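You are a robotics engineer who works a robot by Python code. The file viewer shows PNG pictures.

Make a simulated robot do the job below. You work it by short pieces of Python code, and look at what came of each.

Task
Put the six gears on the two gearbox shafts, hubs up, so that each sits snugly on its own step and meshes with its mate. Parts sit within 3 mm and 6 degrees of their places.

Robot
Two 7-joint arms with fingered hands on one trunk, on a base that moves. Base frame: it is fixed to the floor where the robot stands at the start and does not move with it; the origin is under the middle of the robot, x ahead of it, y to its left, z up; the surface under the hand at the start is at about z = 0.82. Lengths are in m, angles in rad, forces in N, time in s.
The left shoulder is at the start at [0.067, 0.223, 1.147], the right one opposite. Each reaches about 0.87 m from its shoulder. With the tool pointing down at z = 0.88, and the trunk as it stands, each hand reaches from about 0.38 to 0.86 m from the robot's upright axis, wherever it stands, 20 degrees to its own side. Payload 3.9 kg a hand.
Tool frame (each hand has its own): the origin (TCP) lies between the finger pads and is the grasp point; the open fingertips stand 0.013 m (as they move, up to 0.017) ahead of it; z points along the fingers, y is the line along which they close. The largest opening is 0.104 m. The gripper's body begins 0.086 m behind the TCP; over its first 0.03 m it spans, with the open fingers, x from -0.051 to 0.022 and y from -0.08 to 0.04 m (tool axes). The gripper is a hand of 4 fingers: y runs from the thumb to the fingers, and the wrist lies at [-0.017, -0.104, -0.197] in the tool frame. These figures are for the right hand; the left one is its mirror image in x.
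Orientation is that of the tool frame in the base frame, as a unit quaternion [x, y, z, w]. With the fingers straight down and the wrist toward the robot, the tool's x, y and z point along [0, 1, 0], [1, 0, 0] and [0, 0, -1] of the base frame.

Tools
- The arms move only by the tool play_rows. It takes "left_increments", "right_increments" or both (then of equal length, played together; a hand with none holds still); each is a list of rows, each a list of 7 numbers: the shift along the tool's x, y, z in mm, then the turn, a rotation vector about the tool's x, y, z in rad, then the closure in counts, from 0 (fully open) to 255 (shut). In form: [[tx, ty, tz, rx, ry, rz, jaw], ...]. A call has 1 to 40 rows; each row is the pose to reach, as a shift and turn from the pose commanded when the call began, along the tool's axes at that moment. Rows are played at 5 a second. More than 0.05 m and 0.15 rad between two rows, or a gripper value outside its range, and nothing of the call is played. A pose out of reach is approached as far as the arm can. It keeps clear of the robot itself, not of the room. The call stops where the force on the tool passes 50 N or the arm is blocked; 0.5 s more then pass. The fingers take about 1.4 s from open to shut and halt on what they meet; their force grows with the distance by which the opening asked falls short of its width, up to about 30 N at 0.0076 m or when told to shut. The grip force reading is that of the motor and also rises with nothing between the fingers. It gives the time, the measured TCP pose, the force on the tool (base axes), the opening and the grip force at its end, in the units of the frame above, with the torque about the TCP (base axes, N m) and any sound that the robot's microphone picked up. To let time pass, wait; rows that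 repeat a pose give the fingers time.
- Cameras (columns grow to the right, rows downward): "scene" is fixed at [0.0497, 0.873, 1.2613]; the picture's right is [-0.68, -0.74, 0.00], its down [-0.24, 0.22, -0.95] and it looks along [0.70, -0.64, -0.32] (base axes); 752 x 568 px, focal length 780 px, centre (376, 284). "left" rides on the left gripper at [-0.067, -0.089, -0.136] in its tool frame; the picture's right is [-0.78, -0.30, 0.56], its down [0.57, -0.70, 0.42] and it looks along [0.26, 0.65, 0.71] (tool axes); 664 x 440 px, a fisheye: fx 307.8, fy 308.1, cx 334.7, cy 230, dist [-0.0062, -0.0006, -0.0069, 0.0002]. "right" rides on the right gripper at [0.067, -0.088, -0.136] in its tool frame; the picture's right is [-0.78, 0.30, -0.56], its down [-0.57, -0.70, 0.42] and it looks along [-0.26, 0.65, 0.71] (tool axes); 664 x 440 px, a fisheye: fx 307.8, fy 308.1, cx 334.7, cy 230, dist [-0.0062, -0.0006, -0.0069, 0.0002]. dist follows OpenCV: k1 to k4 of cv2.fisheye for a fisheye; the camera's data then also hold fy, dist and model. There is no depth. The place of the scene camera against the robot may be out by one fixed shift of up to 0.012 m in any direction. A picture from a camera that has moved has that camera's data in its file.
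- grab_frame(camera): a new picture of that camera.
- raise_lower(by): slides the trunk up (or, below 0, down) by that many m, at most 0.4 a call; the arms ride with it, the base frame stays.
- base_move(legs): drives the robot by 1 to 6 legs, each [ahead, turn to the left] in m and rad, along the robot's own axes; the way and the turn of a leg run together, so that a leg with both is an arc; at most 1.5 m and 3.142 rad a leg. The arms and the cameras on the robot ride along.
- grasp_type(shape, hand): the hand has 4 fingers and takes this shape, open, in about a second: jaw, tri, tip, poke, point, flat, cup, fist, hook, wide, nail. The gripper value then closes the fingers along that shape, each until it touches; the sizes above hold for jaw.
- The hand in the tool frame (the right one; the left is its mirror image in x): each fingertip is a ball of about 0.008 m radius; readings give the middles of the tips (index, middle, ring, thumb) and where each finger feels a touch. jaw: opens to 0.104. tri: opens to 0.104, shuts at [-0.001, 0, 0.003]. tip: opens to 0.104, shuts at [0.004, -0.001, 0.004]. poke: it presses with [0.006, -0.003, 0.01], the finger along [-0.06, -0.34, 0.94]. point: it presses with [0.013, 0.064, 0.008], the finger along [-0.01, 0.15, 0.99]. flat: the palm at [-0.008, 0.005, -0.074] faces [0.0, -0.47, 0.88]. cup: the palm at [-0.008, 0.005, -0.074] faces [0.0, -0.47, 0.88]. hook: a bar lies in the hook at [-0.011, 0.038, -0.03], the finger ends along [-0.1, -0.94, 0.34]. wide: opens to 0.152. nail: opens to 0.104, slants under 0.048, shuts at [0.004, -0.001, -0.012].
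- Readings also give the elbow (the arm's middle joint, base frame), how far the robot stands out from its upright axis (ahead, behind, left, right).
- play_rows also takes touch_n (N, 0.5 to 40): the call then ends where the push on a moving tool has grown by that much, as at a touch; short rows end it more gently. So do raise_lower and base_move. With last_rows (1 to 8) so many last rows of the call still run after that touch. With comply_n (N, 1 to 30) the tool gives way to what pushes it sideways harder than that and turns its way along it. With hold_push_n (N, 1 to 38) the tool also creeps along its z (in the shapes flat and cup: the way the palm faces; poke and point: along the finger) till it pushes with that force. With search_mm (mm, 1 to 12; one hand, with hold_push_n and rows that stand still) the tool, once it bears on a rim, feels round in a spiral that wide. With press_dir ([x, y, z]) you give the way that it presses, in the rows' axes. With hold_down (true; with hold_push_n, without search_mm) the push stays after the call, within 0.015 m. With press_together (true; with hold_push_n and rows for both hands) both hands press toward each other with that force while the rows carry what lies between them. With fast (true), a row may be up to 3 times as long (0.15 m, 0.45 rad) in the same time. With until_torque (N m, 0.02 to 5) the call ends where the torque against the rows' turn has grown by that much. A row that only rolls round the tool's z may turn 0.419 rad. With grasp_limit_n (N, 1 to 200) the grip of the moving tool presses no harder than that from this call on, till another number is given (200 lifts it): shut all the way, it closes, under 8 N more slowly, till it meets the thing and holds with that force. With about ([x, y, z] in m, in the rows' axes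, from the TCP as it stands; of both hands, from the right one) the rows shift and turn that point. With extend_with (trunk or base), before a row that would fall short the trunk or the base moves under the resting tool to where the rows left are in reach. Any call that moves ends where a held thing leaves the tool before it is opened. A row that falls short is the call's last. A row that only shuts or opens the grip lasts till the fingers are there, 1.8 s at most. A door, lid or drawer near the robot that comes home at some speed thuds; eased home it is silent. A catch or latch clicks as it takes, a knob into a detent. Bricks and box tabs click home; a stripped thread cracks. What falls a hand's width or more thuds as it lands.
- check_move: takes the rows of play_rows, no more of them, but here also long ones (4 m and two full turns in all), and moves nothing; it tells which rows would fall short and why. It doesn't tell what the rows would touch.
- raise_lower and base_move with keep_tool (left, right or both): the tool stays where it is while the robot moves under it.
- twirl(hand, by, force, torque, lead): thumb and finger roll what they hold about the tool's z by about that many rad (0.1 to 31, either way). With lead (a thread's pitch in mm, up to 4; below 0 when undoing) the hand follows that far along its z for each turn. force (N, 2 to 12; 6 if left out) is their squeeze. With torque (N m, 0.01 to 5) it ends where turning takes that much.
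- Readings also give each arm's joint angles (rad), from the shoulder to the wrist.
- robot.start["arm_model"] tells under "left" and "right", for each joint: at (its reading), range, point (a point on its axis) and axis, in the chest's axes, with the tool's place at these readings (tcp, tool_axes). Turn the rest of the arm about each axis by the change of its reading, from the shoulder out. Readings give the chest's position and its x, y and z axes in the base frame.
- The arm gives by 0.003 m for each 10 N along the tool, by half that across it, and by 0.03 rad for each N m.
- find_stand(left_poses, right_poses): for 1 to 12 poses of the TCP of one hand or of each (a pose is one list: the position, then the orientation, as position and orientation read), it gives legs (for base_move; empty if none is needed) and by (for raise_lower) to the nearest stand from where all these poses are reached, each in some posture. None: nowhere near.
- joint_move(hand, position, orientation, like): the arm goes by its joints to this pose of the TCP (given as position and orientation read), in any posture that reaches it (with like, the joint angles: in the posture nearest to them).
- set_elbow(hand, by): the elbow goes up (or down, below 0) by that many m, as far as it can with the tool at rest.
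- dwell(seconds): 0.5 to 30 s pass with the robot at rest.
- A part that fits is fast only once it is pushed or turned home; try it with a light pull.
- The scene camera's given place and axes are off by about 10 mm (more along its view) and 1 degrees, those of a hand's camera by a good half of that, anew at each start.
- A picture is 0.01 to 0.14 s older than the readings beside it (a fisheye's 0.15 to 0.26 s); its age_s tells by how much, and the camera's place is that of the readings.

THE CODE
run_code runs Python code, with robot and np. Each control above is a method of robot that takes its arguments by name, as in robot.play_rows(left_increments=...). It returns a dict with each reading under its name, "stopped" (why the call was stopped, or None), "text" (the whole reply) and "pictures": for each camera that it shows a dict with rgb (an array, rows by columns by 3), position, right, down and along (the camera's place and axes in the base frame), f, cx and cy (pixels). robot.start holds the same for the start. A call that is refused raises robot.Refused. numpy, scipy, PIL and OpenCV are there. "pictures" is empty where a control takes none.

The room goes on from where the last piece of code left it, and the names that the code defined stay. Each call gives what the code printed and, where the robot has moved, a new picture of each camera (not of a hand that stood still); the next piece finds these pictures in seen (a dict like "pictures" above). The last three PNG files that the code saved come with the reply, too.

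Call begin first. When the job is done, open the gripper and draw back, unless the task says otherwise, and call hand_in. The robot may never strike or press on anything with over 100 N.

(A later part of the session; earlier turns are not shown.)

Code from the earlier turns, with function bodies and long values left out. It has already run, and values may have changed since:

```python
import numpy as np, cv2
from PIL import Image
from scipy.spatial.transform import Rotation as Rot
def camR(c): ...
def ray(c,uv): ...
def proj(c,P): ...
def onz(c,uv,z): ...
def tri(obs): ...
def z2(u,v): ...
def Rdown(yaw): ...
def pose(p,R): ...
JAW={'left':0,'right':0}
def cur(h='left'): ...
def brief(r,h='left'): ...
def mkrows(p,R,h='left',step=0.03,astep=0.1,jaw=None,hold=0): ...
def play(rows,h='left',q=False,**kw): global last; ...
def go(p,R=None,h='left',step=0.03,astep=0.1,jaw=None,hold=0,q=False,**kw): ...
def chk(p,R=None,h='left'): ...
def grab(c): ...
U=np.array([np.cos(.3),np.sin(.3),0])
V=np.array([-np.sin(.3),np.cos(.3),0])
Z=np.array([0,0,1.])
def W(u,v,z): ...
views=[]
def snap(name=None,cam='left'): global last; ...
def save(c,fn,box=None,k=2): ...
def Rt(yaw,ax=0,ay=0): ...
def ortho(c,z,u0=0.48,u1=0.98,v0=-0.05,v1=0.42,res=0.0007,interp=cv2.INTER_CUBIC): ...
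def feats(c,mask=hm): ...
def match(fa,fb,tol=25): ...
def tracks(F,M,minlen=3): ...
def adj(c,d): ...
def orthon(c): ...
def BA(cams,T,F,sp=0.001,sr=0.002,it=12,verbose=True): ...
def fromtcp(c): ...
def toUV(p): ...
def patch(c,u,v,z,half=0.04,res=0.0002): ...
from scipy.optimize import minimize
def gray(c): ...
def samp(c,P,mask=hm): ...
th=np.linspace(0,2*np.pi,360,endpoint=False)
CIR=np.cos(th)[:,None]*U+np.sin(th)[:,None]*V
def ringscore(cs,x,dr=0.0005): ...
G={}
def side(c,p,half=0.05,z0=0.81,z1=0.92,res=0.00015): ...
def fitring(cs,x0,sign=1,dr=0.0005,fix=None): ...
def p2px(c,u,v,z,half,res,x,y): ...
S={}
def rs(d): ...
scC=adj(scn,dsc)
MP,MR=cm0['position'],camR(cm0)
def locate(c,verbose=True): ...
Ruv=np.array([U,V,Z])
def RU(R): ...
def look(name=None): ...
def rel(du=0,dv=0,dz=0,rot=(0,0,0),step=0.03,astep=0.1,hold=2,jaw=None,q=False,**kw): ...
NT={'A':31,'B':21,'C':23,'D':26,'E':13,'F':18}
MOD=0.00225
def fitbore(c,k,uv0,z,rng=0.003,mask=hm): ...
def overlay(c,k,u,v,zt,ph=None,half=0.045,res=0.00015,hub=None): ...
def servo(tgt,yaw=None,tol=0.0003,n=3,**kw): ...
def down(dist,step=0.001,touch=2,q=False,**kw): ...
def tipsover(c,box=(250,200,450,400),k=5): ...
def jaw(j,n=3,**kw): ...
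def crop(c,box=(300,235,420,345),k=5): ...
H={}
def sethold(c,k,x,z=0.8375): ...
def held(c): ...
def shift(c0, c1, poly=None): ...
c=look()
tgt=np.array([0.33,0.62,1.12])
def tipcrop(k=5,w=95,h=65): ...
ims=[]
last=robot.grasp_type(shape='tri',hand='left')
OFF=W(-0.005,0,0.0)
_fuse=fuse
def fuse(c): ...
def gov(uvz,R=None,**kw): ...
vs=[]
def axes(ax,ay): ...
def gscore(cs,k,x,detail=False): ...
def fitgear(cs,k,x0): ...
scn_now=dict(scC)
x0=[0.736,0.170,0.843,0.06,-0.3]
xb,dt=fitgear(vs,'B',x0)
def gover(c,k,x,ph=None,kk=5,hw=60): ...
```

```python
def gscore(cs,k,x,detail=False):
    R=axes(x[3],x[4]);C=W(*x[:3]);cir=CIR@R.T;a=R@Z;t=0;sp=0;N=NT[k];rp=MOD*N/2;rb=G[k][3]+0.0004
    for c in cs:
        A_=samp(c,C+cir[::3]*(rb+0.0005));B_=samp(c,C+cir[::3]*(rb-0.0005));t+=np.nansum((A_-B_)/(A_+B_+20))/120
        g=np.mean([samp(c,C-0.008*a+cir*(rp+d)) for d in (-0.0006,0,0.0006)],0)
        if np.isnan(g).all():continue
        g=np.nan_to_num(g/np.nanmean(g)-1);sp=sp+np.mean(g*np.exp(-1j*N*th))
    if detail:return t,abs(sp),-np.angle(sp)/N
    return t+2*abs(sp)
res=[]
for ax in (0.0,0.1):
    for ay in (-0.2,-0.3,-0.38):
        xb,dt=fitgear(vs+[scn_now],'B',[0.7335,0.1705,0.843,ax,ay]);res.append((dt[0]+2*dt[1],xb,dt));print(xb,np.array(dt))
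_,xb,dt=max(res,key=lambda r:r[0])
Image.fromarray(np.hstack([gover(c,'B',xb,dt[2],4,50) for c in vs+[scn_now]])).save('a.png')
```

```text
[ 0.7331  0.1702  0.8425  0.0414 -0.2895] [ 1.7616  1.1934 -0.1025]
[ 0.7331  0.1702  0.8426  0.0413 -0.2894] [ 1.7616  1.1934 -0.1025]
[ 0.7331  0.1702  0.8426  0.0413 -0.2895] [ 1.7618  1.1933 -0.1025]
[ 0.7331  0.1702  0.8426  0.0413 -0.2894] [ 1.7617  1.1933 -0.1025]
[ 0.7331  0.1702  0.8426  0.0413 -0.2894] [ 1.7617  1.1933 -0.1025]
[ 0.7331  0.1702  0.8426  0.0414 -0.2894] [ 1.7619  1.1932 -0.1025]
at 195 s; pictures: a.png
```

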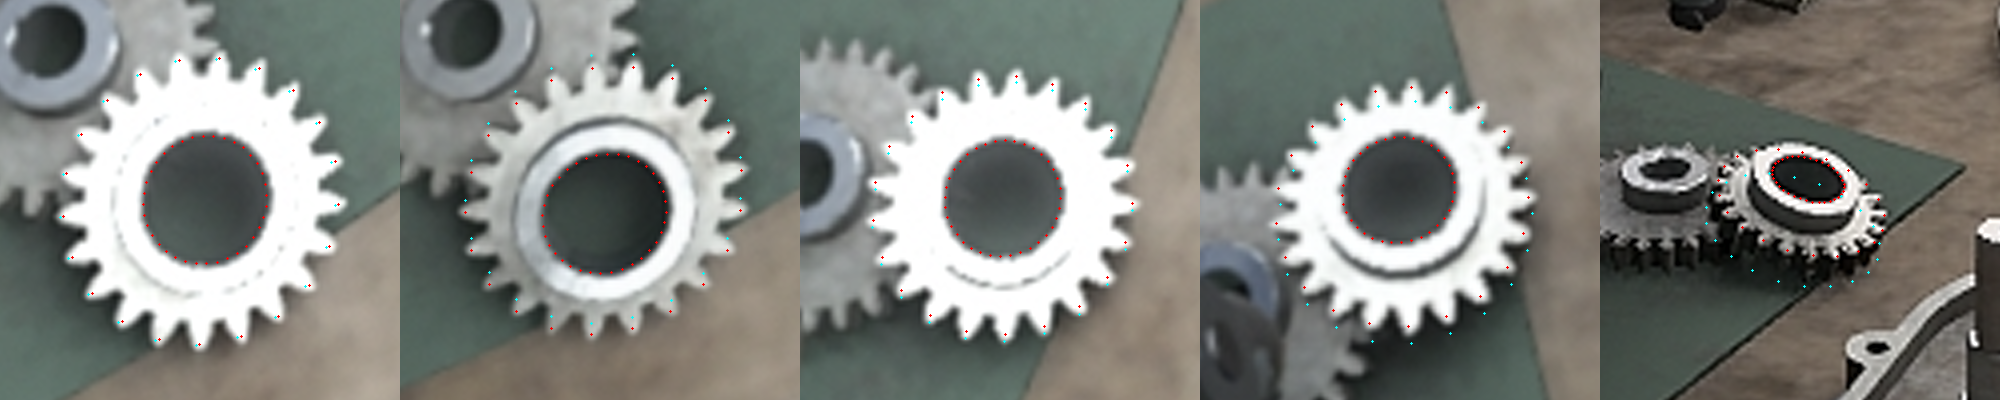

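```python
def servoP(P,R,tol=0.0004,n=3,**kw):
    for i in range(n):
        c=locate(snap(),False);e=Ruv@(P-c['vp']);rot=Ruv@Rot.from_matrix(R@c['vR'].T).as_rotvec()
        if np.abs(e).max()<tol and np.abs(rot).max()<0.004: break
        rel(*e,rot=rot,hold=3,q=True,**kw)
        if last['stopped']: print('STOP',last['stopped']);break
    return look()
RB=axes(xb[3],xb[4]);aB=RB@Z;botB=W(*xb[:3])-0.018*aB;Rg=RB@Rdown(-1.03)
P=botB+0.045*aB
print('camera at grip',toUV(botB+0.013*aB+Rg@MP))
chk(P-OFF,Rg)
go(P-OFF,Rg,jaw=110,hold=2,step=0.015,astep=0.06)
c=servoP(botB+0.04*aB,Rg)
print(last['left_joint angles'],last['left_elbow'])
down(0.020,0.002,2);c=look();print((c['vR'].T@(botB-c['vp']))*1000)
Image.fromarray(tipsover(c)).save('a.png')
```

```text
camera at grip [[0.6173 0.2338 0.9499]]
every row is in reach
left fingertips at the last pose, as now bent (base frame): [[0.662, 0.339, 0.863], [0.679, 0.349, 0.869], [0.656, 0.391, 0.929], [0.629, 0.411, 0.865]]
t 197.0 stop: None | p [0.6496, 0.3764, 0.8686] F [0.0, -0.3, 0.2] T [-0.01, -0.03, 0.02] w 0.0582 gf 0.1
loc: inl 23 / 32 tcp(vis) [726.8576 169.5603 863.2531] read [727.1097 168.9712 862.1   ] rot(vis)-down [  230.6313  -214.976  -1316.9351]
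[0.726, 0.911, -0.675, 1.665, 1.379, -1.009, -0.792] [0.2064, 0.4963, 1.0374]
t 201.9 stop: None | p [0.6496, 0.3798, 0.8441] F [-1.3, -1.0, -0.8] T [-0.03, 0.01, -0.01] w 0.0582 gf 0.1
loc: inl 40 / 57 tcp(vis) [731.9584 170.367  846.3317] read [732.8252 170.8669 844.1   ] rot(vis)-down [  228.9988  -214.1956 -1318.2559]
[-0.0696  0.3847 21.9303]
at 202 s; pictures: scene, left, a.png
```

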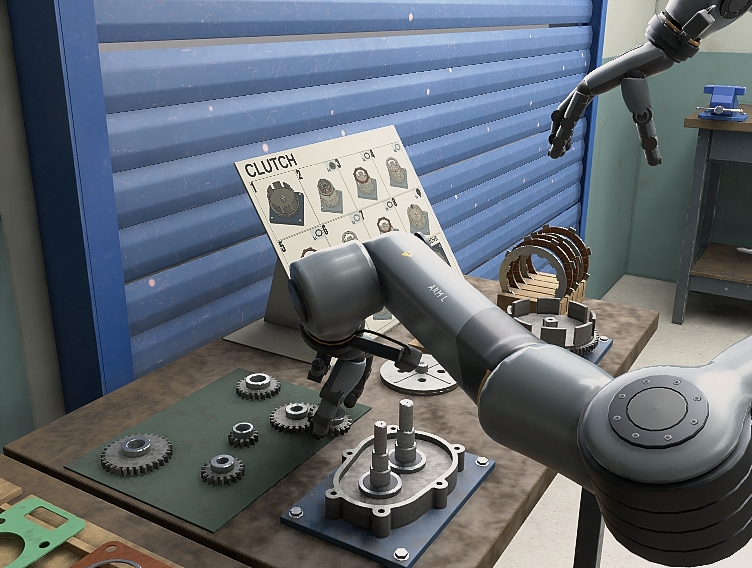

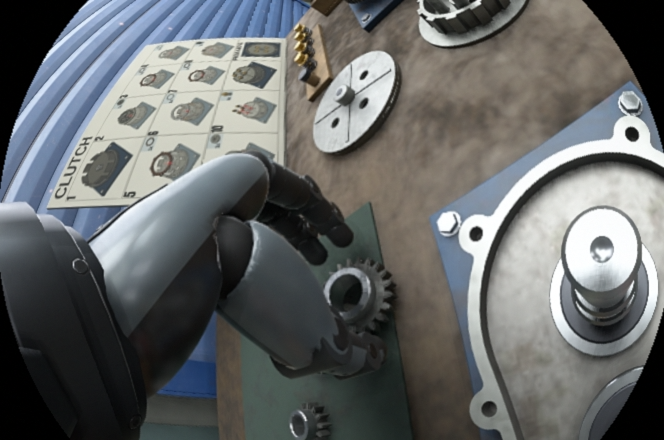

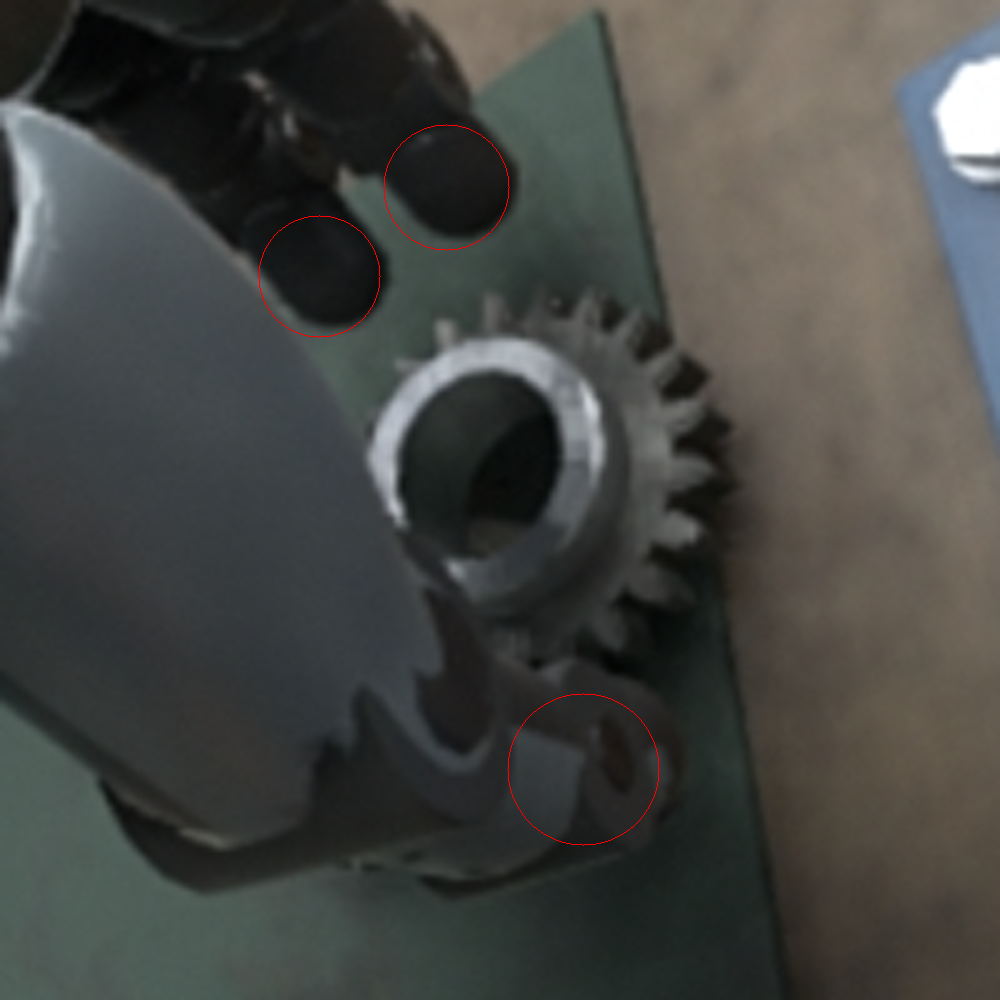

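```python
down(0.009,0.0005,1.5);c=look();print((c['vR'].T@(botB-c['vp']))*1000,last.get('left_touch'))
if last['stopped']: play([[0,0,-0.3,0,0,0,110]]*2)
jaw(255,n=4,grasp_limit_n=5);c0=look()
jaw(255,n=4,grasp_limit_n=10);c=look()
Image.fromarray(np.hstack([crop(c0),crop(c)])).save('a.png')
```

```text
t 205.2 stop: stopped in row 14 (left hand): the force on the tool changed by as much as was asked; the commanded pose now lies on the row's line, as far along as the tool got | p [0.6509, 0.3807, 0.8388] F [-0.1, -0.8, -0.2] T [-0.03, -0.02, -0.02] w 0.0577 gf 0.1
loc: inl 20 / 28 tcp(vis) [734.1924 171.043  838.9836] read [734.3331 171.3425 838.8   ] rot(vis)-down [  230.7925  -214.236  -1317.6824]
[-0.222   0.7129 14.2269] [[-0.0154, 0.0399, 0.0129], None, None, None]
t 205.7 stop: None | p [0.6509, 0.3807, 0.8388] F [-0.7, 0.7, 0.6] T [-0.05, 0.0, 0.02] w 0.0577 gf 0.1
t 207.5 stop: None | p [0.651, 0.3805, 0.8388] F [-1.0, -0.4, 0.2] T [-0.04, 0.01, 0.05] w 0.0444 gf 5.0
  tips [[-0.0086, 0.0273, 0.0043], [0.011, 0.0286, 0.0046], [0.0304, -0.0068, -0.0596], [0.0007, -0.033, 0.0029]] touch [[-0.0091, 0.0252, 0.0059], [0.0082, 0.0224, 0.0034], None, [0.0006, -0.0277, 0.0034]] mF [0.18, -0.4, 0.79]
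loc: inl 27 / 37 tcp(vis) [734.1649 170.7717 838.8285] read [734.3695 171.1219 838.8   ] rot(vis)-down [  230.0464  -215.3785 -1316.7578]
t 208.4 stop: None | p [0.6509, 0.3805, 0.8391] F [0.3, -0.6, 1.8] T [-0.05, 0.01, 0.02] w 0.0422 gf 10.0
  tips [[-0.0086, 0.0273, 0.0043], [0.0116, 0.0265, 0.0042], [0.0302, -0.0054, -0.0643], [0.0007, -0.033, 0.0029]] touch [[-0.0093, 0.0242, 0.0066], [0.008, 0.0226, 0.0041], None, [-0.001, -0.0266, 0.0029]] mF [-0.14, -0.38, 0.66]
loc: inl 31 / 44 tcp(vis) [734.1788 170.8591 839.2384] read [734.274  171.1514 839.1   ] rot(vis)-down [  230.6079  -215.1795 -1317.1968]
at 208 s; pictures: scene, left, a.png
```

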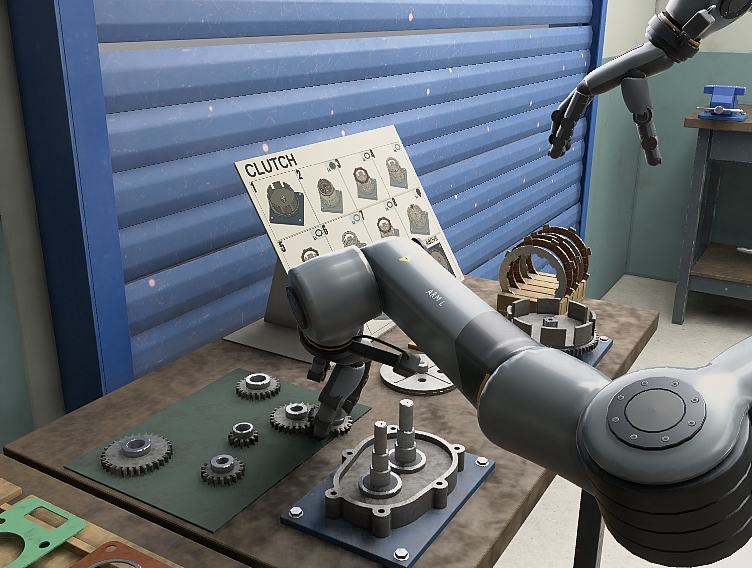

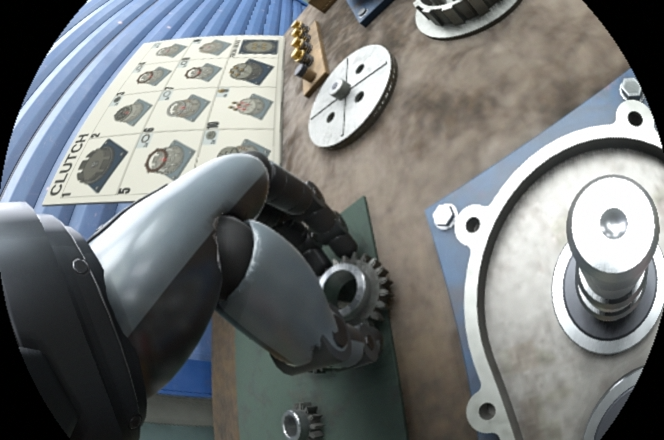

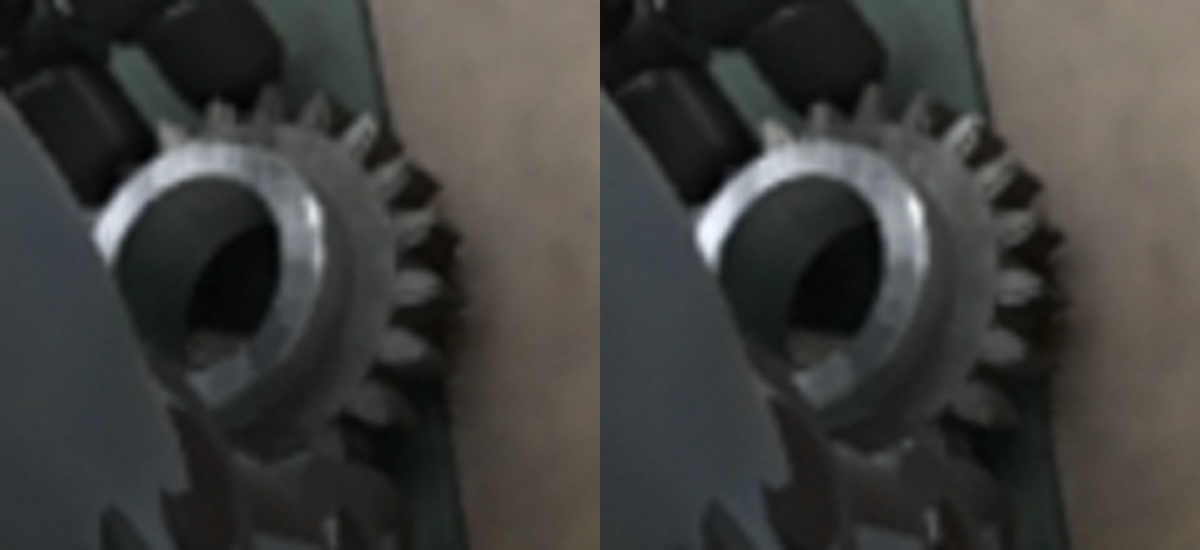

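```python
def st(): print('   F',last.get('left_mean force'),'w',last['left_grip_width'],'gf',last['left_grasp_force'],'tips',[last['left_fingertips'][i] for i in (0,1,3)],'touch',last.get('left_touch'),last['stopped'])
H.update(k='B',p=c['vR'].T@(W(*xb[:3])-c['vp']),a=c['vR'].T@aB,ref=c)
ims=[crop(c,k=4)]
for i in range(3):
    rel(0,0,0.002,step=0.001,hold=6,q=True);st();c=look();print('   shift',shift(H['ref'],c));ims.append(crop(c,k=4))
Image.fromarray(np.hstack(ims)).save('a.png')
```

```text
F [-0.16, -0.09, -1.15] w 0.0421 gf 10.1 tips [[-0.0086, 0.0273, 0.0043], [0.0116, 0.0265, 0.0042], [0.0007, -0.033, 0.0029]] touch [[-0.008, 0.0231, 0.0039], [0.0083, 0.0216, 0.0045], None, [0.0005, -0.0267, 0.0041]] None
loc: inl 15 / 21 tcp(vis) [733.9066 170.9957 840.3564] read [734.2719 169.7913 839.9   ] rot(vis)-down [  230.6079  -215.2656 -1314.9421]
   shift (array([0.42, 0.22]), np.float64(0.94))
   F [-0.28, 0.05, -1.11] w 0.0421 gf 10.1 tips [[-0.0086, 0.0273, 0.0043], [0.0116, 0.0265, 0.0042], [0.0007, -0.033, 0.0029]] touch [[-0.0079, 0.0233, 0.0034], [0.0078, 0.0218, 0.0042], None, [0.0, -0.0273, 0.0041]] None
loc: inl 15 / 24 tcp(vis) [733.9873 170.7625 842.6463] read [734.5606 171.0628 842.6   ] rot(vis)-down [  230.5204  -215.4139 -1316.2778]
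   shift (array([0.42, 0.22]), np.float64(0.94))
   F [0.06, 0.17, -1.03] w 0.0421 gf 9.7 tips [[-0.0086, 0.0273, 0.0043], [0.0116, 0.0265, 0.0042], [0.0007, -0.033, 0.0029]] touch [[-0.0078, 0.0234, 0.0036], [0.0076, 0.0219, 0.0035], None, [-0.0003, -0.0273, 0.0038]] None
loc: inl 21 / 30 tcp(vis) [734.7809 170.3627 844.1581] read [734.8973 170.1212 843.8   ] rot(vis)-down [  230.1379  -215.7079 -1316.2558]
   shift (array([0.48, 0.23]), np.float64(0.93))
at 214 s; pictures: scene, left, a.png
```

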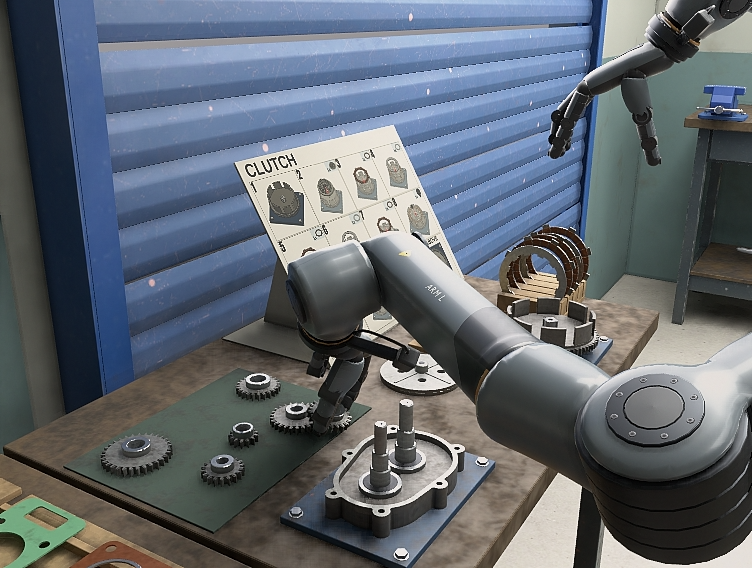

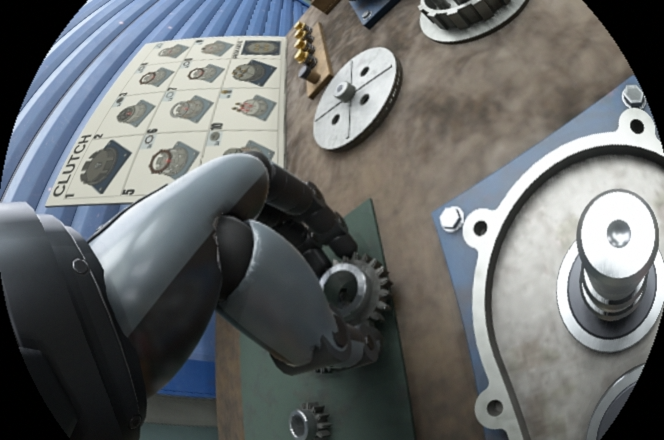

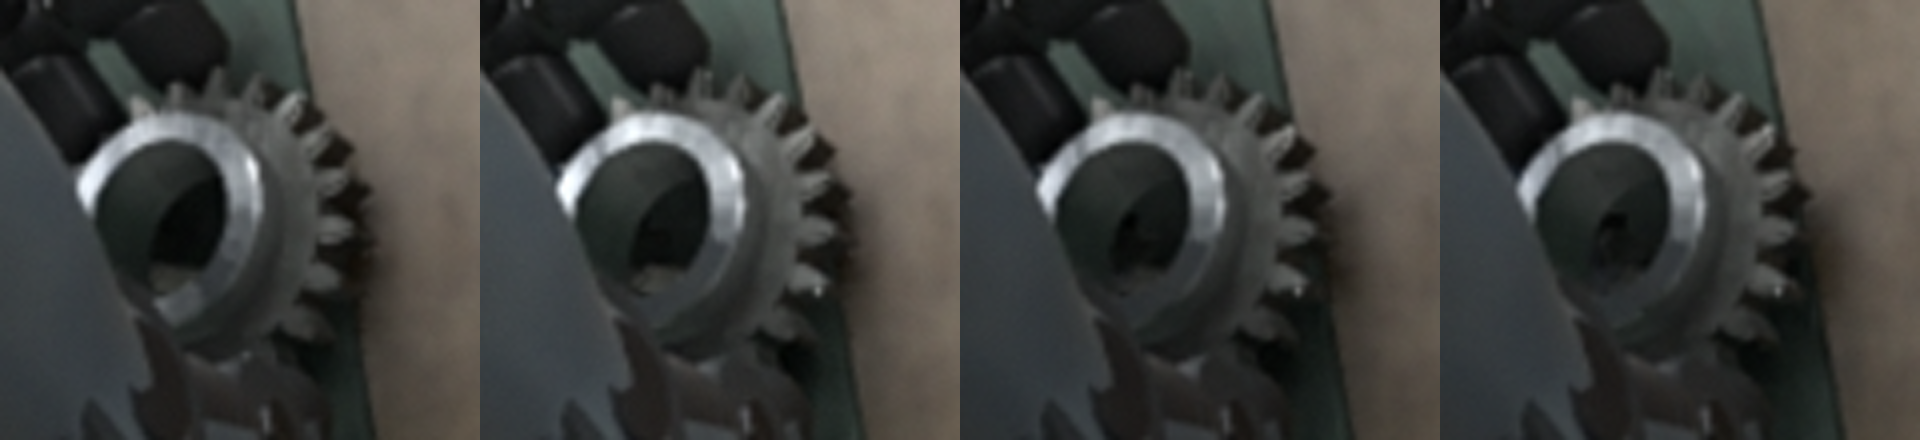

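```python
print('board corner',toUV(onz(scC,[(331,368),(223,338)],0.818)))
rel(0,0,0.022,step=0.004,hold=0,q=True)
gov((0.76,0.17,0.868),Rt(-0.8),step=0.006,astep=0.04)
gov((0.80,0.165,0.868),Rt(0.3),step=0.006,astep=0.05,hold=3);st()
c=look();print('shift',shift(H['ref'],c))
def holdfit(cs,verbose=True):
    c=cs[0];t,b,a=held(c)
    x,dt=fitgear(cs,H['k'],[*t,-a[1],a[0]])
    print('fit',(x*1000).round(1),np.array(dt),'pred',(t*1000).round(1),(np.array([-a[1],a[0]])*1000).round(0))
    return x,dt
def scene():
    c=dict(scC);c['rgb']=grab('scene')['rgb'];c.pop('g',None);return c
sn=scene()
x,dt=holdfit([c]);x2,dt2=holdfit([c,sn])
Image.fromarray(np.hstack([gover(c,'B',x,dt[2]),gover(c,'B',x2,dt2[2]),gover(sn,'B',x2,dt2[2])])).save('a.png')
```

```text
board corner [[0.8237 0.0309 0.818 ]
 [1.017  0.0241 0.818 ]]
t 218.1 stop: None | p [0.681, 0.3868, 0.8671] F [-0.7, -0.7, -1.3] T [-0.02, 0.01, -0.01] w 0.0417 gf 10.1
t 223.3 stop: None | p [0.721, 0.3969, 0.8676] F [-0.6, -0.2, -1.0] T [0.02, -0.02, -0.04] w 0.0402 gf 10.0
   F [0.2, -0.3, -1.4] w 0.0402 gf 10.0 tips [[-0.0092, 0.0272, 0.0039], [0.0116, 0.0265, 0.0042], [0.0017, -0.0336, 0.0038]] touch [[-0.0084, 0.022, 0.004], [0.0079, 0.0217, 0.0045], None, [0.0011, -0.0279, 0.0044]] None
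loc: inl 24 / 36 tcp(vis) [804.4028 165.7017 869.5143] read [806.0896 166.103  867.6   ] rot(vis)-down [ 3.0039 -2.9455 -4.251 ]
shift (array([0.64, 2.58]), np.float64(0.62))
fit [803.3 164.9 872.4   7.3 -21.3] [ 0.0817  0.0623 -0.0227] pred [804.8 165.5 873. ] [ 2. -7.]
fit [804.1 165.2 871.9  32.4 -16.8] [ 0.4389  0.188  -0.0292] pred [804.8 165.5 873. ] [ 2. -7.]
at 223 s; pictures: scene, left, a.png
```

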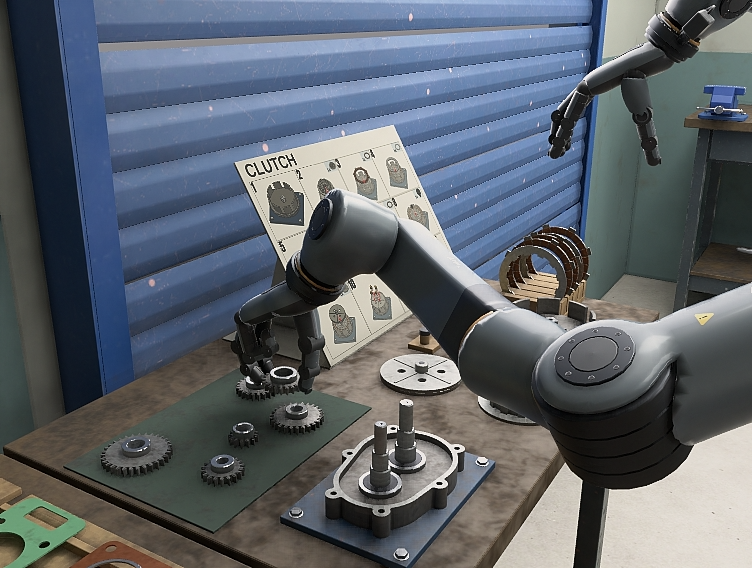

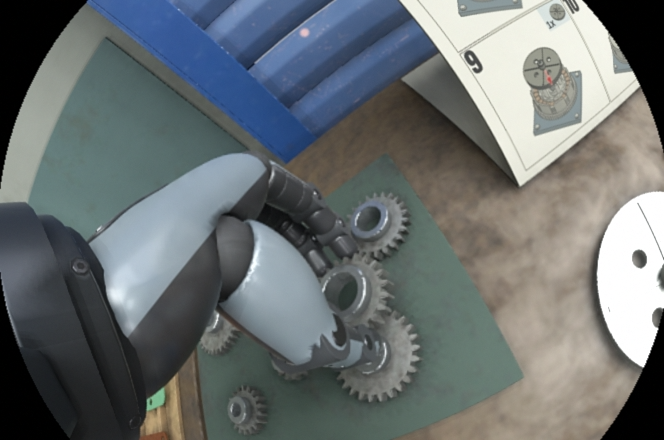

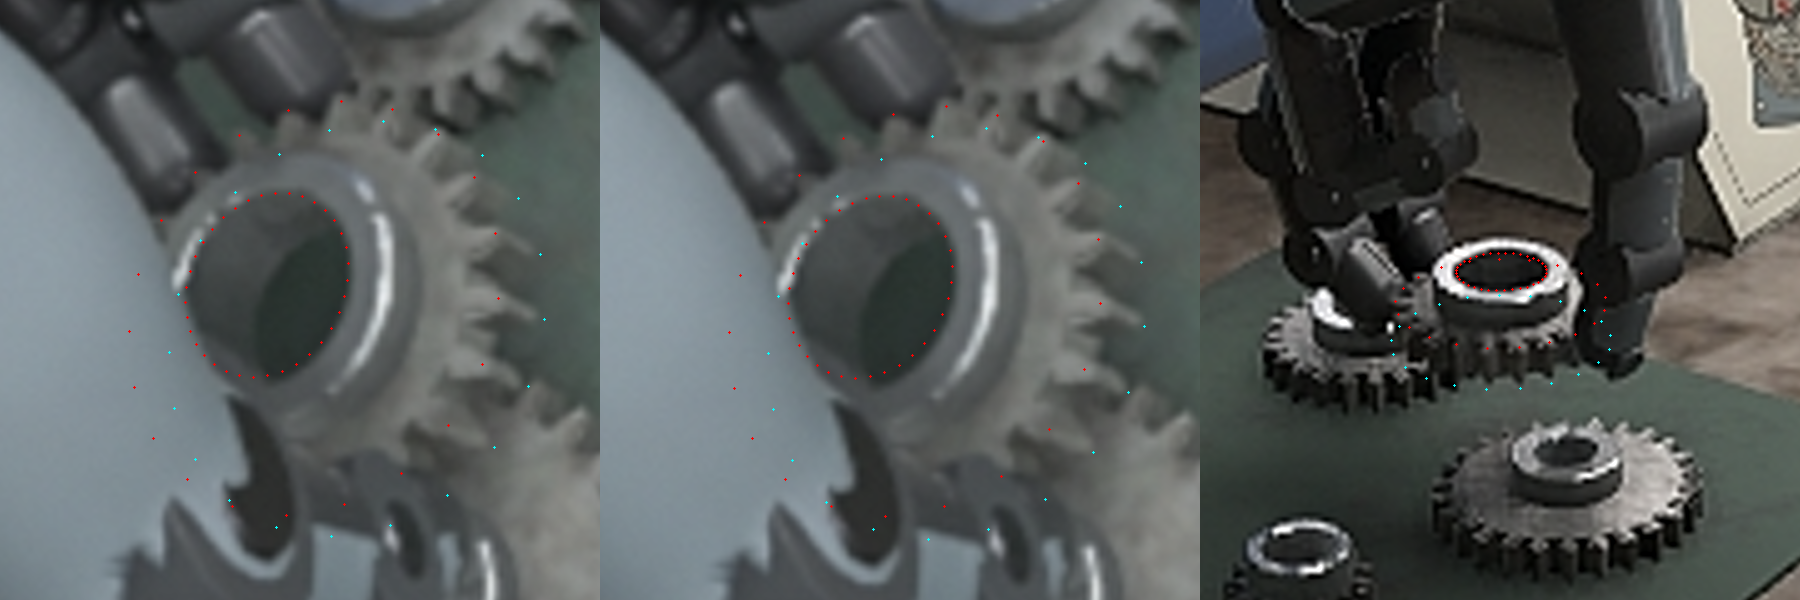

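```python
def setH(c,x):
    a=axes(x[3],x[4])@Z
    H['p']=c['vR'].T@(W(*x[:3])-c['vp']);H['a']=c['vR'].T@a;H['ref']=c
    print('in hand',H['p']*1000,H['a']*1000)
setH(c,np.r_[x2[:3],0.015,-0.015])
def servoG(uvz,yaw=None,tol=0.0003,n=3,level=False,**kw):
    # bring the bottom centre of the held gear to uvz
    for i in range(n):
        c=locate(snap(),False);t,b,a=held(c);e=np.array(uvz)-b
        rot=np.array([a[1],-a[0],0]) if level else np.zeros(3)
        if np.abs(e).max()<tol and np.abs(rot).max()<0.004: break
        rel(*e,rot=rot,hold=3,q=True,step=0.006,**kw)
        if last['stopped']: print('STOP',last['stopped']);break
    c=look();print('   gear bottom',held(c)[1]*1000,'axis',held(c)[2]*1000);return c
c=servoG([G['C'][0],G['C'][1],0.845])
print(shift(H['ref'],c));H['ref']=c
down(0.009,0.0006,1.5);c=look();print(held(c)[1])
for i in range(10):
    rel(0,0,-0.0005,hold=5,q=True);c=locate(snap(),False)
    print(last['left_mean force'],round(c['vp'][2]*1000,2),shift(H['ref'],c),last['left_grasp_force'])
    if last['left_mean force'][2]>7:break
st()
Image.fromarray(np.hstack([crop(H['ref']),crop(c)])).save('a.png')
```

```text
in hand [-0.5259 -0.3243 -2.3458] [ -12.0529  -11.9964 -999.8554]
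loc: inl 17 / 25 tcp(vis) [862.9006 139.0176 859.5693] read [863.4339 139.9903 859.5   ] rot(vis)-down [ 3.1046 -3.1671 -4.4471]
   gear bottom [862.8405 138.7576 843.9165] axis [-15.2233 -15.0964 999.7701]
(array([ 1.08, -0.57]), np.float64(0.82))
t 231.4 stop: None | p [0.7847, 0.3885, 0.8514] F [-1.0, -0.4, -0.7] T [0.0, -0.01, 0.01] w 0.0407 gf 9.9
loc: inl 19 / 27 tcp(vis) [863.0815 139.2152 852.2849] read [864.4621 139.2535 851.4   ] rot(vis)-down [ 2.542  -3.6825 -4.5554]
[0.863  0.1389 0.8366]
[0.04, 0.14, 0.31] 854.02 (array([-1.02,  0.13]), np.float64(0.61)) 9.9
[-0.06, 0.22, 1.37] 853.65 (array([-0.7 , -0.61]), np.float64(0.63)) 10.2
[0.32, -0.14, 1.48] 853.6 (array([-1.2 , -0.35]), np.float64(0.63)) 9.9
[0.12, 0.02, 2.09] 851.66 (array([-1.  , -1.83]), np.float64(0.63)) 9.9
[0.21, 0.25, 2.53] 851.91 (array([-1.14, -1.83]), np.float64(0.62)) 10.2
[0.06, 0.57, 3.75] 851.3 (array([-1.38, -1.95]), np.float64(0.6)) 10.3
[0.23, 0.42, 3.5] 851.39 (array([-1.37, -1.94]), np.float64(0.6)) 10.1
[-0.09, 0.32, 3.72] 850.38 (array([-1.35, -2.14]), np.float64(0.59)) 9.6
[-0.44, 0.49, 4.97] 850.23 (array([-1.62, -2.51]), np.float64(0.6)) 10.1
[-0.12, 0.54, 5.08] 849.76 (array([-1.69, -2.46]), np.float64(0.6)) 9.7
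   F [-0.12, 0.54, 5.08] w 0.0412 gf 9.7 tips [[-0.0088, 0.0276, 0.0041], [0.0108, 0.0252, 0.0045], [0.0003, -0.032, 0.0032]] touch [[-0.0095, 0.0227, 0.0043], [0.0066, 0.0232, 0.0049], None, [0.0006, -0.0266, 0.0032]] None
at 245 s; pictures: scene, left, a.png
```

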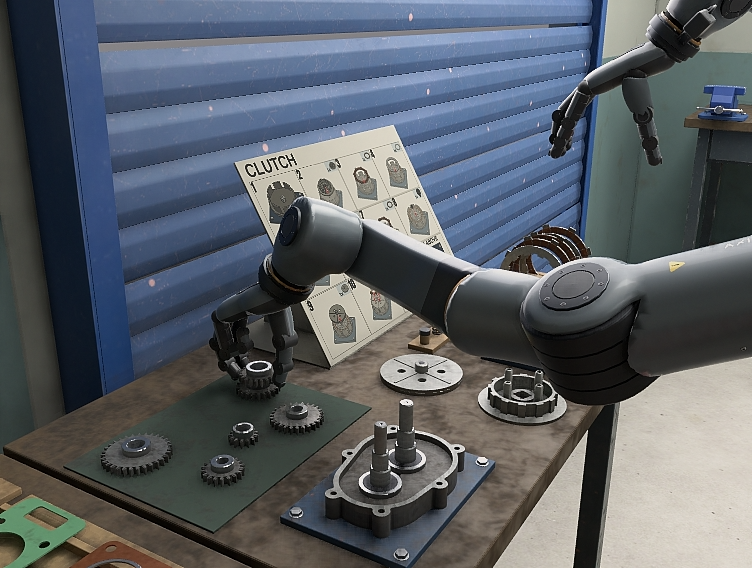

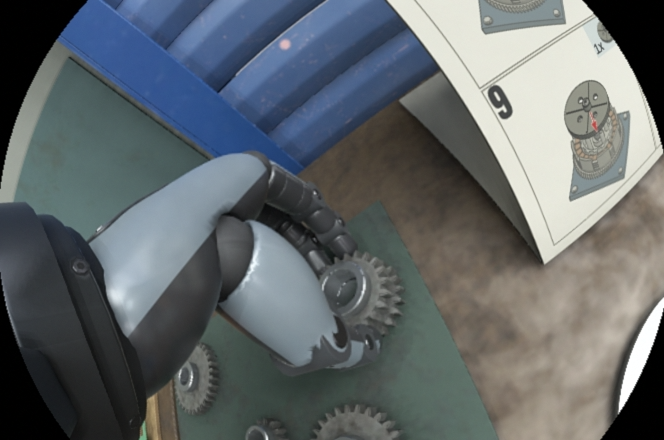

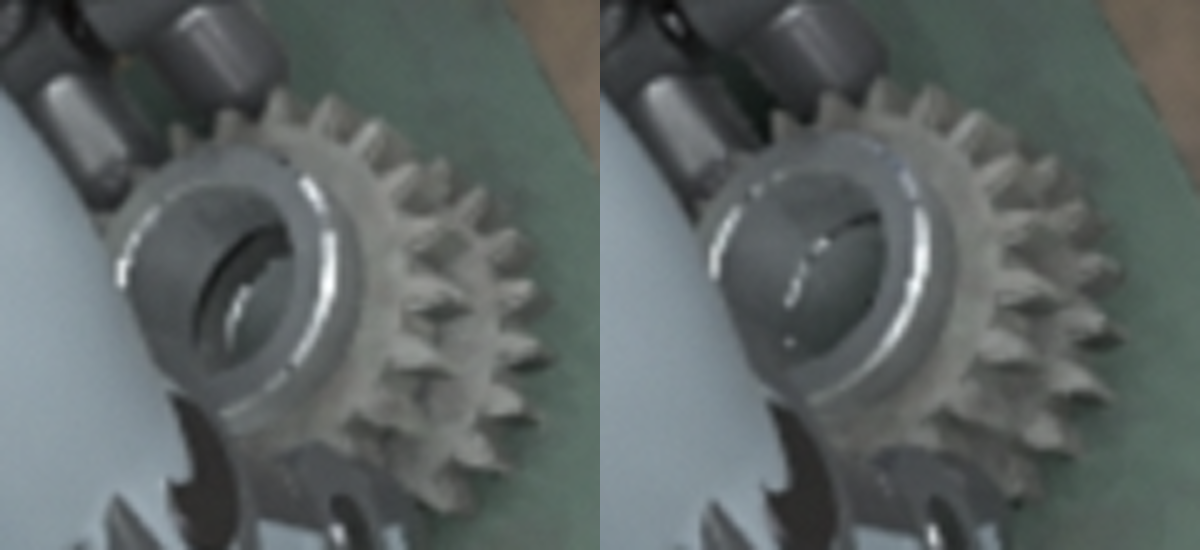

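```python
rel(0,0,0.0022,hold=5,q=True);st();c=look();sn=scene()
x,dt=fitgear([c,sn],'B',[*G['C'][:2],0.8555,0,0]);print(x*1000,dt)
setH(c,np.r_[x[:3],0,0])
rel(0,0,0.015,step=0.004,hold=3,q=True);c=look();print(shift(H['ref'],c));st()
gov((0.80,0.20,0.88),Rt(0.2),step=0.008,astep=0.04)
gov((0.745,0.225,0.90),Rt(0.1),step=0.008,astep=0.04,hold=3);c=look();print(shift(H['ref'],c));st()
gov((0.72,0.225,0.945),Rt(0.1),step=0.008,astep=0.04)
gov((0.613,0.225,0.945),Rt(0.1),step=0.008,astep=0.04,hold=4);st();print(last['left_joint angles'],last['left_elbow'])
c=look();print(shift(H['ref'],c));sn=scene()
x,dt=holdfit([c,sn])
def shaftover(c,box=(290,220,520,440),k=4):
    x0,y0,x1,y1=box;im=cv2.warpAffine(c['rgb'],np.array([[k,0,-x0*k],[0,k,-y0*k]],float),((x1-x0)*k,(y1-y0)*k),flags=cv2.INTER_CUBIC)
    def dots(P,col):
        for p in proj(c,P): cv2.circle(im,tuple(map(int,((p-(x0,y0))*k).round())),1,col,-1)
    for s_,rs_ in (('S1',(0.0058,0.0077,0.0097)),('S2',(0.0069,0.0088,0.0107))):
        for z,r_ in zip((0.9095,0.882,0.864,0.8465),rs_+(0.0205,)): dots(W(S[s_][0],S[s_][1],z)+CIR[::12]*r_,(255,0,0))
    if H.get('k') and 'vp' in c:
        t,b,a=held(c)
        dots(W(*t)+CIR[::12]*(G[H['k']][3]+0.0004),(0,255,0));dots(W(*b)+CIR[::12]*(G[H['k']][3]+0.0004),(255,255,0))
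    return im
Image.fromarray(shaftover(c)).save('a.png')
Image.fromarray(np.hstack([gover(c,'B',x,dt[2]),gover(sn,'B',x,dt[2])])).save('b.png')
```

```text
F [-1.11, -0.03, 2.96] w 0.0412 gf 10.3 tips [[-0.0088, 0.0276, 0.0041], [0.0108, 0.0252, 0.0045], [0.0003, -0.032, 0.0032]] touch [[-0.0088, 0.023, 0.004], [0.0081, 0.0218, 0.0037], None, [-0.0008, -0.0268, 0.0031]] None
loc: inl 10 / 18 tcp(vis) [862.821  139.4118 850.2674] read [863.7501 139.9972 850.6   ] rot(vis)-down [ 3.3822 -3.2358 -6.0366]
[862.8257 137.2427 855.1141  37.0745   5.4121] (np.float64(0.36899719993216784), np.float64(0.15706708987103365), np.float64(-0.03321989200271594))
in hand [-2.1526  0.0334 -4.8539] [   3.3919    3.2256 -999.989 ]
loc: inl 3 / 8 tcp(vis) [861.7666 139.0276 865.2564] read [863.0793 138.8439 863.6   ] rot(vis)-down [ 3.6082 -4.195  -6.0828]
(array([1.17, 0.25]), np.float64(0.58))
   F [0.04, -0.08, -1.04] w 0.041 gf 10.4 tips [[-0.0088, 0.0276, 0.0041], [0.0108, 0.0252, 0.0045], [0.0003, -0.032, 0.0032]] touch [[-0.0091, 0.0227, 0.004], [0.0084, 0.0221, 0.0033], None, [0.0002, -0.0275, 0.0042]] None
t 250.0 stop: None | p [0.7107, 0.4291, 0.8797] F [-0.9, -0.3, -1.2] T [0.0, 0.02, -0.04] w 0.0406 gf 9.6
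t 252.7 stop: None | p [0.6487, 0.4371, 0.8995] F [-0.5, 0.6, -1.3] T [0.01, 0.02, 0.0] w 0.0397 gf 10.4
loc: inl 135 / 169 tcp(vis) [749.0769 225.8297 898.8525] read [748.8987 225.8736 899.5   ] rot(vis)-down [  -1.9827   -4.0839 -197.7528]
(array([1.91, 1.45]), np.float64(0.61))
   F [0.21, -0.07, -1.24] w 0.0397 gf 10.4 tips [[-0.0088, 0.0283, 0.0034], [0.0108, 0.0252, 0.0045], [0.0003, -0.0328, 0.0036]] touch [[-0.0098, 0.0219, 0.0044], [0.0099, 0.0224, 0.0038], None, [-0.0003, -0.0267, 0.0044]] None
t 254.4 stop: None | p [0.6257, 0.4283, 0.9468] F [-0.1, -0.2, -0.3] T [-0.03, -0.01, 0.02] w 0.0397 gf 10.3
t 258.1 stop: None | p [0.5258, 0.3984, 0.9433] F [0.3, 0.2, -0.8] T [-0.01, 0.02, 0.03] w 0.0397 gf 9.7
   F [-0.11, 0.03, -1.11] w 0.0397 gf 9.7 tips [[-0.0088, 0.0283, 0.0034], [0.0108, 0.0252, 0.0045], [0.0003, -0.0328, 0.0036]] touch [[-0.0097, 0.0208, 0.0044], [0.0085, 0.021, 0.004], None, [0.0001, -0.0271, 0.0041]] None
[0.412, 1.223, -0.445, 2.269, 0.88, -1.253, 0.768] [0.1013, 0.537, 1.0645]
loc: inl 211 / 248 tcp(vis) [618.8856 225.6883 943.7419] read [620.0512 225.2215 943.3   ] rot(vis)-down [   0.2859   -4.4366 -205.4311]
(array([2.19, 1.31]), np.float64(0.62))
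fit [616.4 223.3 949.8 -14.  -17.3] [0.0691 0.101  0.0284] pred [618.5 223.6 948.6] [-3. -1.]
at 258 s; pictures: scene, left, a.png, b.png
```

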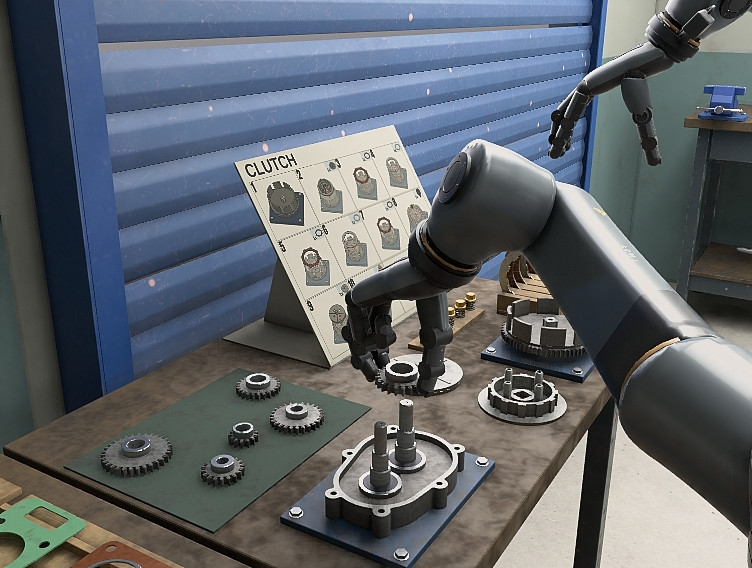

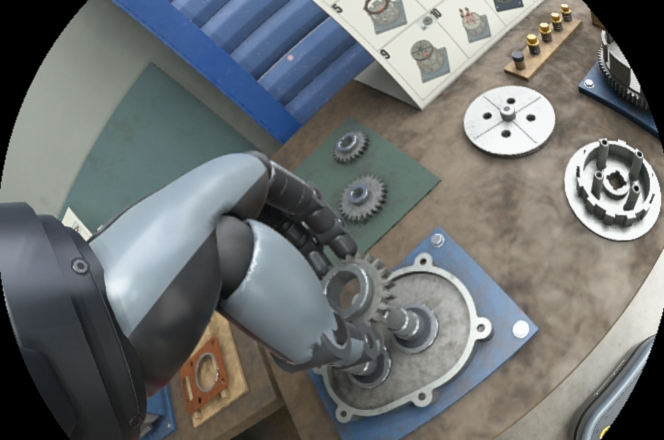

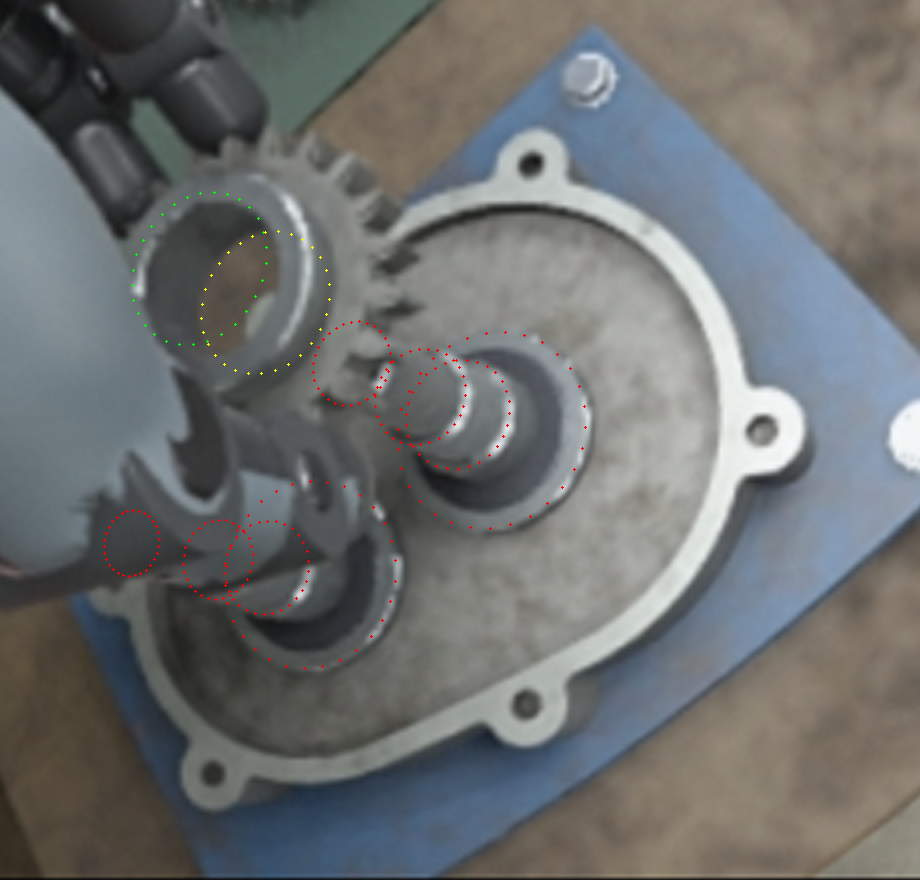

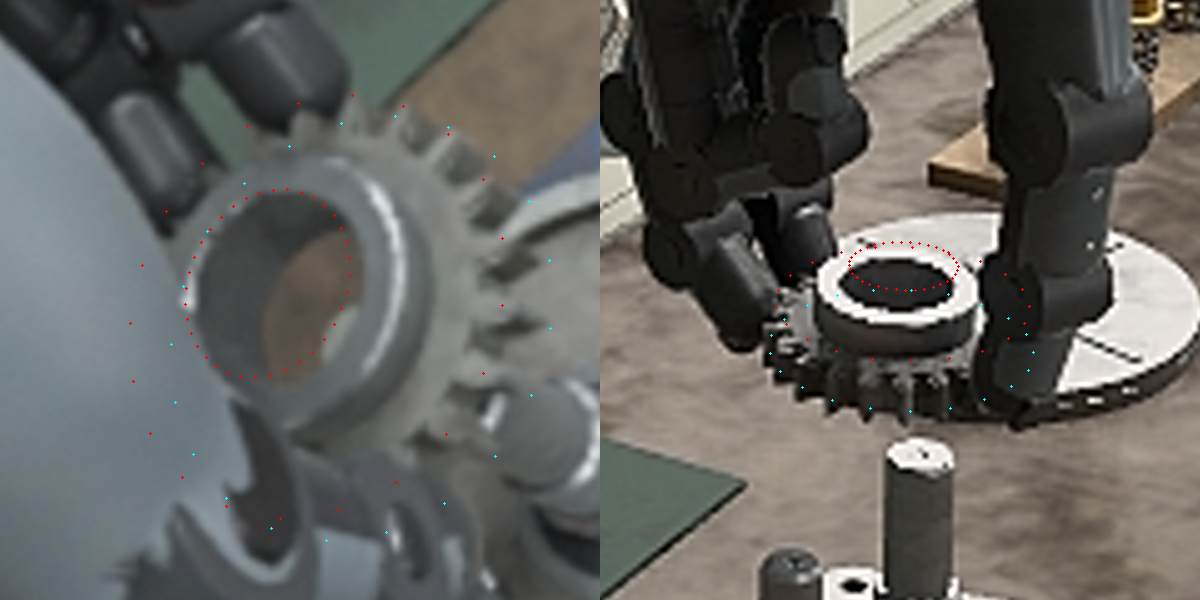

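```python
def holdfit(cs,verbose=True,tiltsd=0.05):
    c=cs[0];t,b,a=held(c);k=H['k'];best=[]
    for dz in np.arange(-0.005,0.0031,0.001):
        for du in np.arange(-0.003,0.0031,0.001):
            for dv in np.arange(-0.003,0.0031,0.001):
                x=np.array([t[0]+du,t[1]+dv,t[2]+dz,-a[1],a[0]]);best.append((gscore(cs,k,x,True)[0],x))
    x0=max(best,key=lambda b:b[0])[1]
    x,dt=fitgear(cs,k,x0)
    if verbose: print('fit',(x*1000).round(1),np.array(dt),'pred',(t*1000).round(1),(np.array([-a[1],a[0]])*1000).round(0))
    return x,dt
x,dt=holdfit([c,sn])
Image.fromarray(np.hstack([gover(c,'B',x,dt[2]),gover(sn,'B',x,dt[2])])).save('b.png')
setH(c,np.r_[x[:3],x[3:]*0.5])
c=servoG([S['S2'][0],S['S2'][1],0.916],n=2);st()
sn=scene();x,dt=holdfit([c,sn])
Image.fromarray(shaftover(c)).save('a.png')
Image.fromarray(np.hstack([gover(c,'B',x,dt[2]),gover(sn,'B',x,dt[2])])).save('c.png')
```

```text
fit [617.6 223.7 945.7 -13.3 -36.3] [0.5351 0.1898 0.0452] pred [618.5 223.6 948.6] [-3. -1.]
in hand [-2.194  -0.8511 -1.9193] [   3.5628  -14.7307 -999.8851]
loc: inl 211 / 247 tcp(vis) [612.7923 225.0669 932.1577] read [613.5144 224.7314 932.7   ] rot(vis)-down [   0.9564   -4.3567 -205.8662]
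   gear bottom [611.8283 222.9843 916.0737] axis [-18.1148   5.996  999.8179]
   F [-0.16, 0.04, -1.37] w 0.0397 gf 10.0 tips [[-0.0088, 0.0283, 0.0034], [0.0108, 0.0252, 0.0045], [0.0003, -0.0328, 0.0036]] touch [[-0.0093, 0.022, 0.0049], [0.0085, 0.0208, 0.0035], None, [0.0, -0.027, 0.0038]] None
fit [613.3 220.  932.2 -29.  -10.3] [ 0.5176  0.1359 -0.0053] pred [611.5 223.1 934.1] [ -6. -18.]
at 259 s; pictures: scene, left, b.png, a.png, c.png
```

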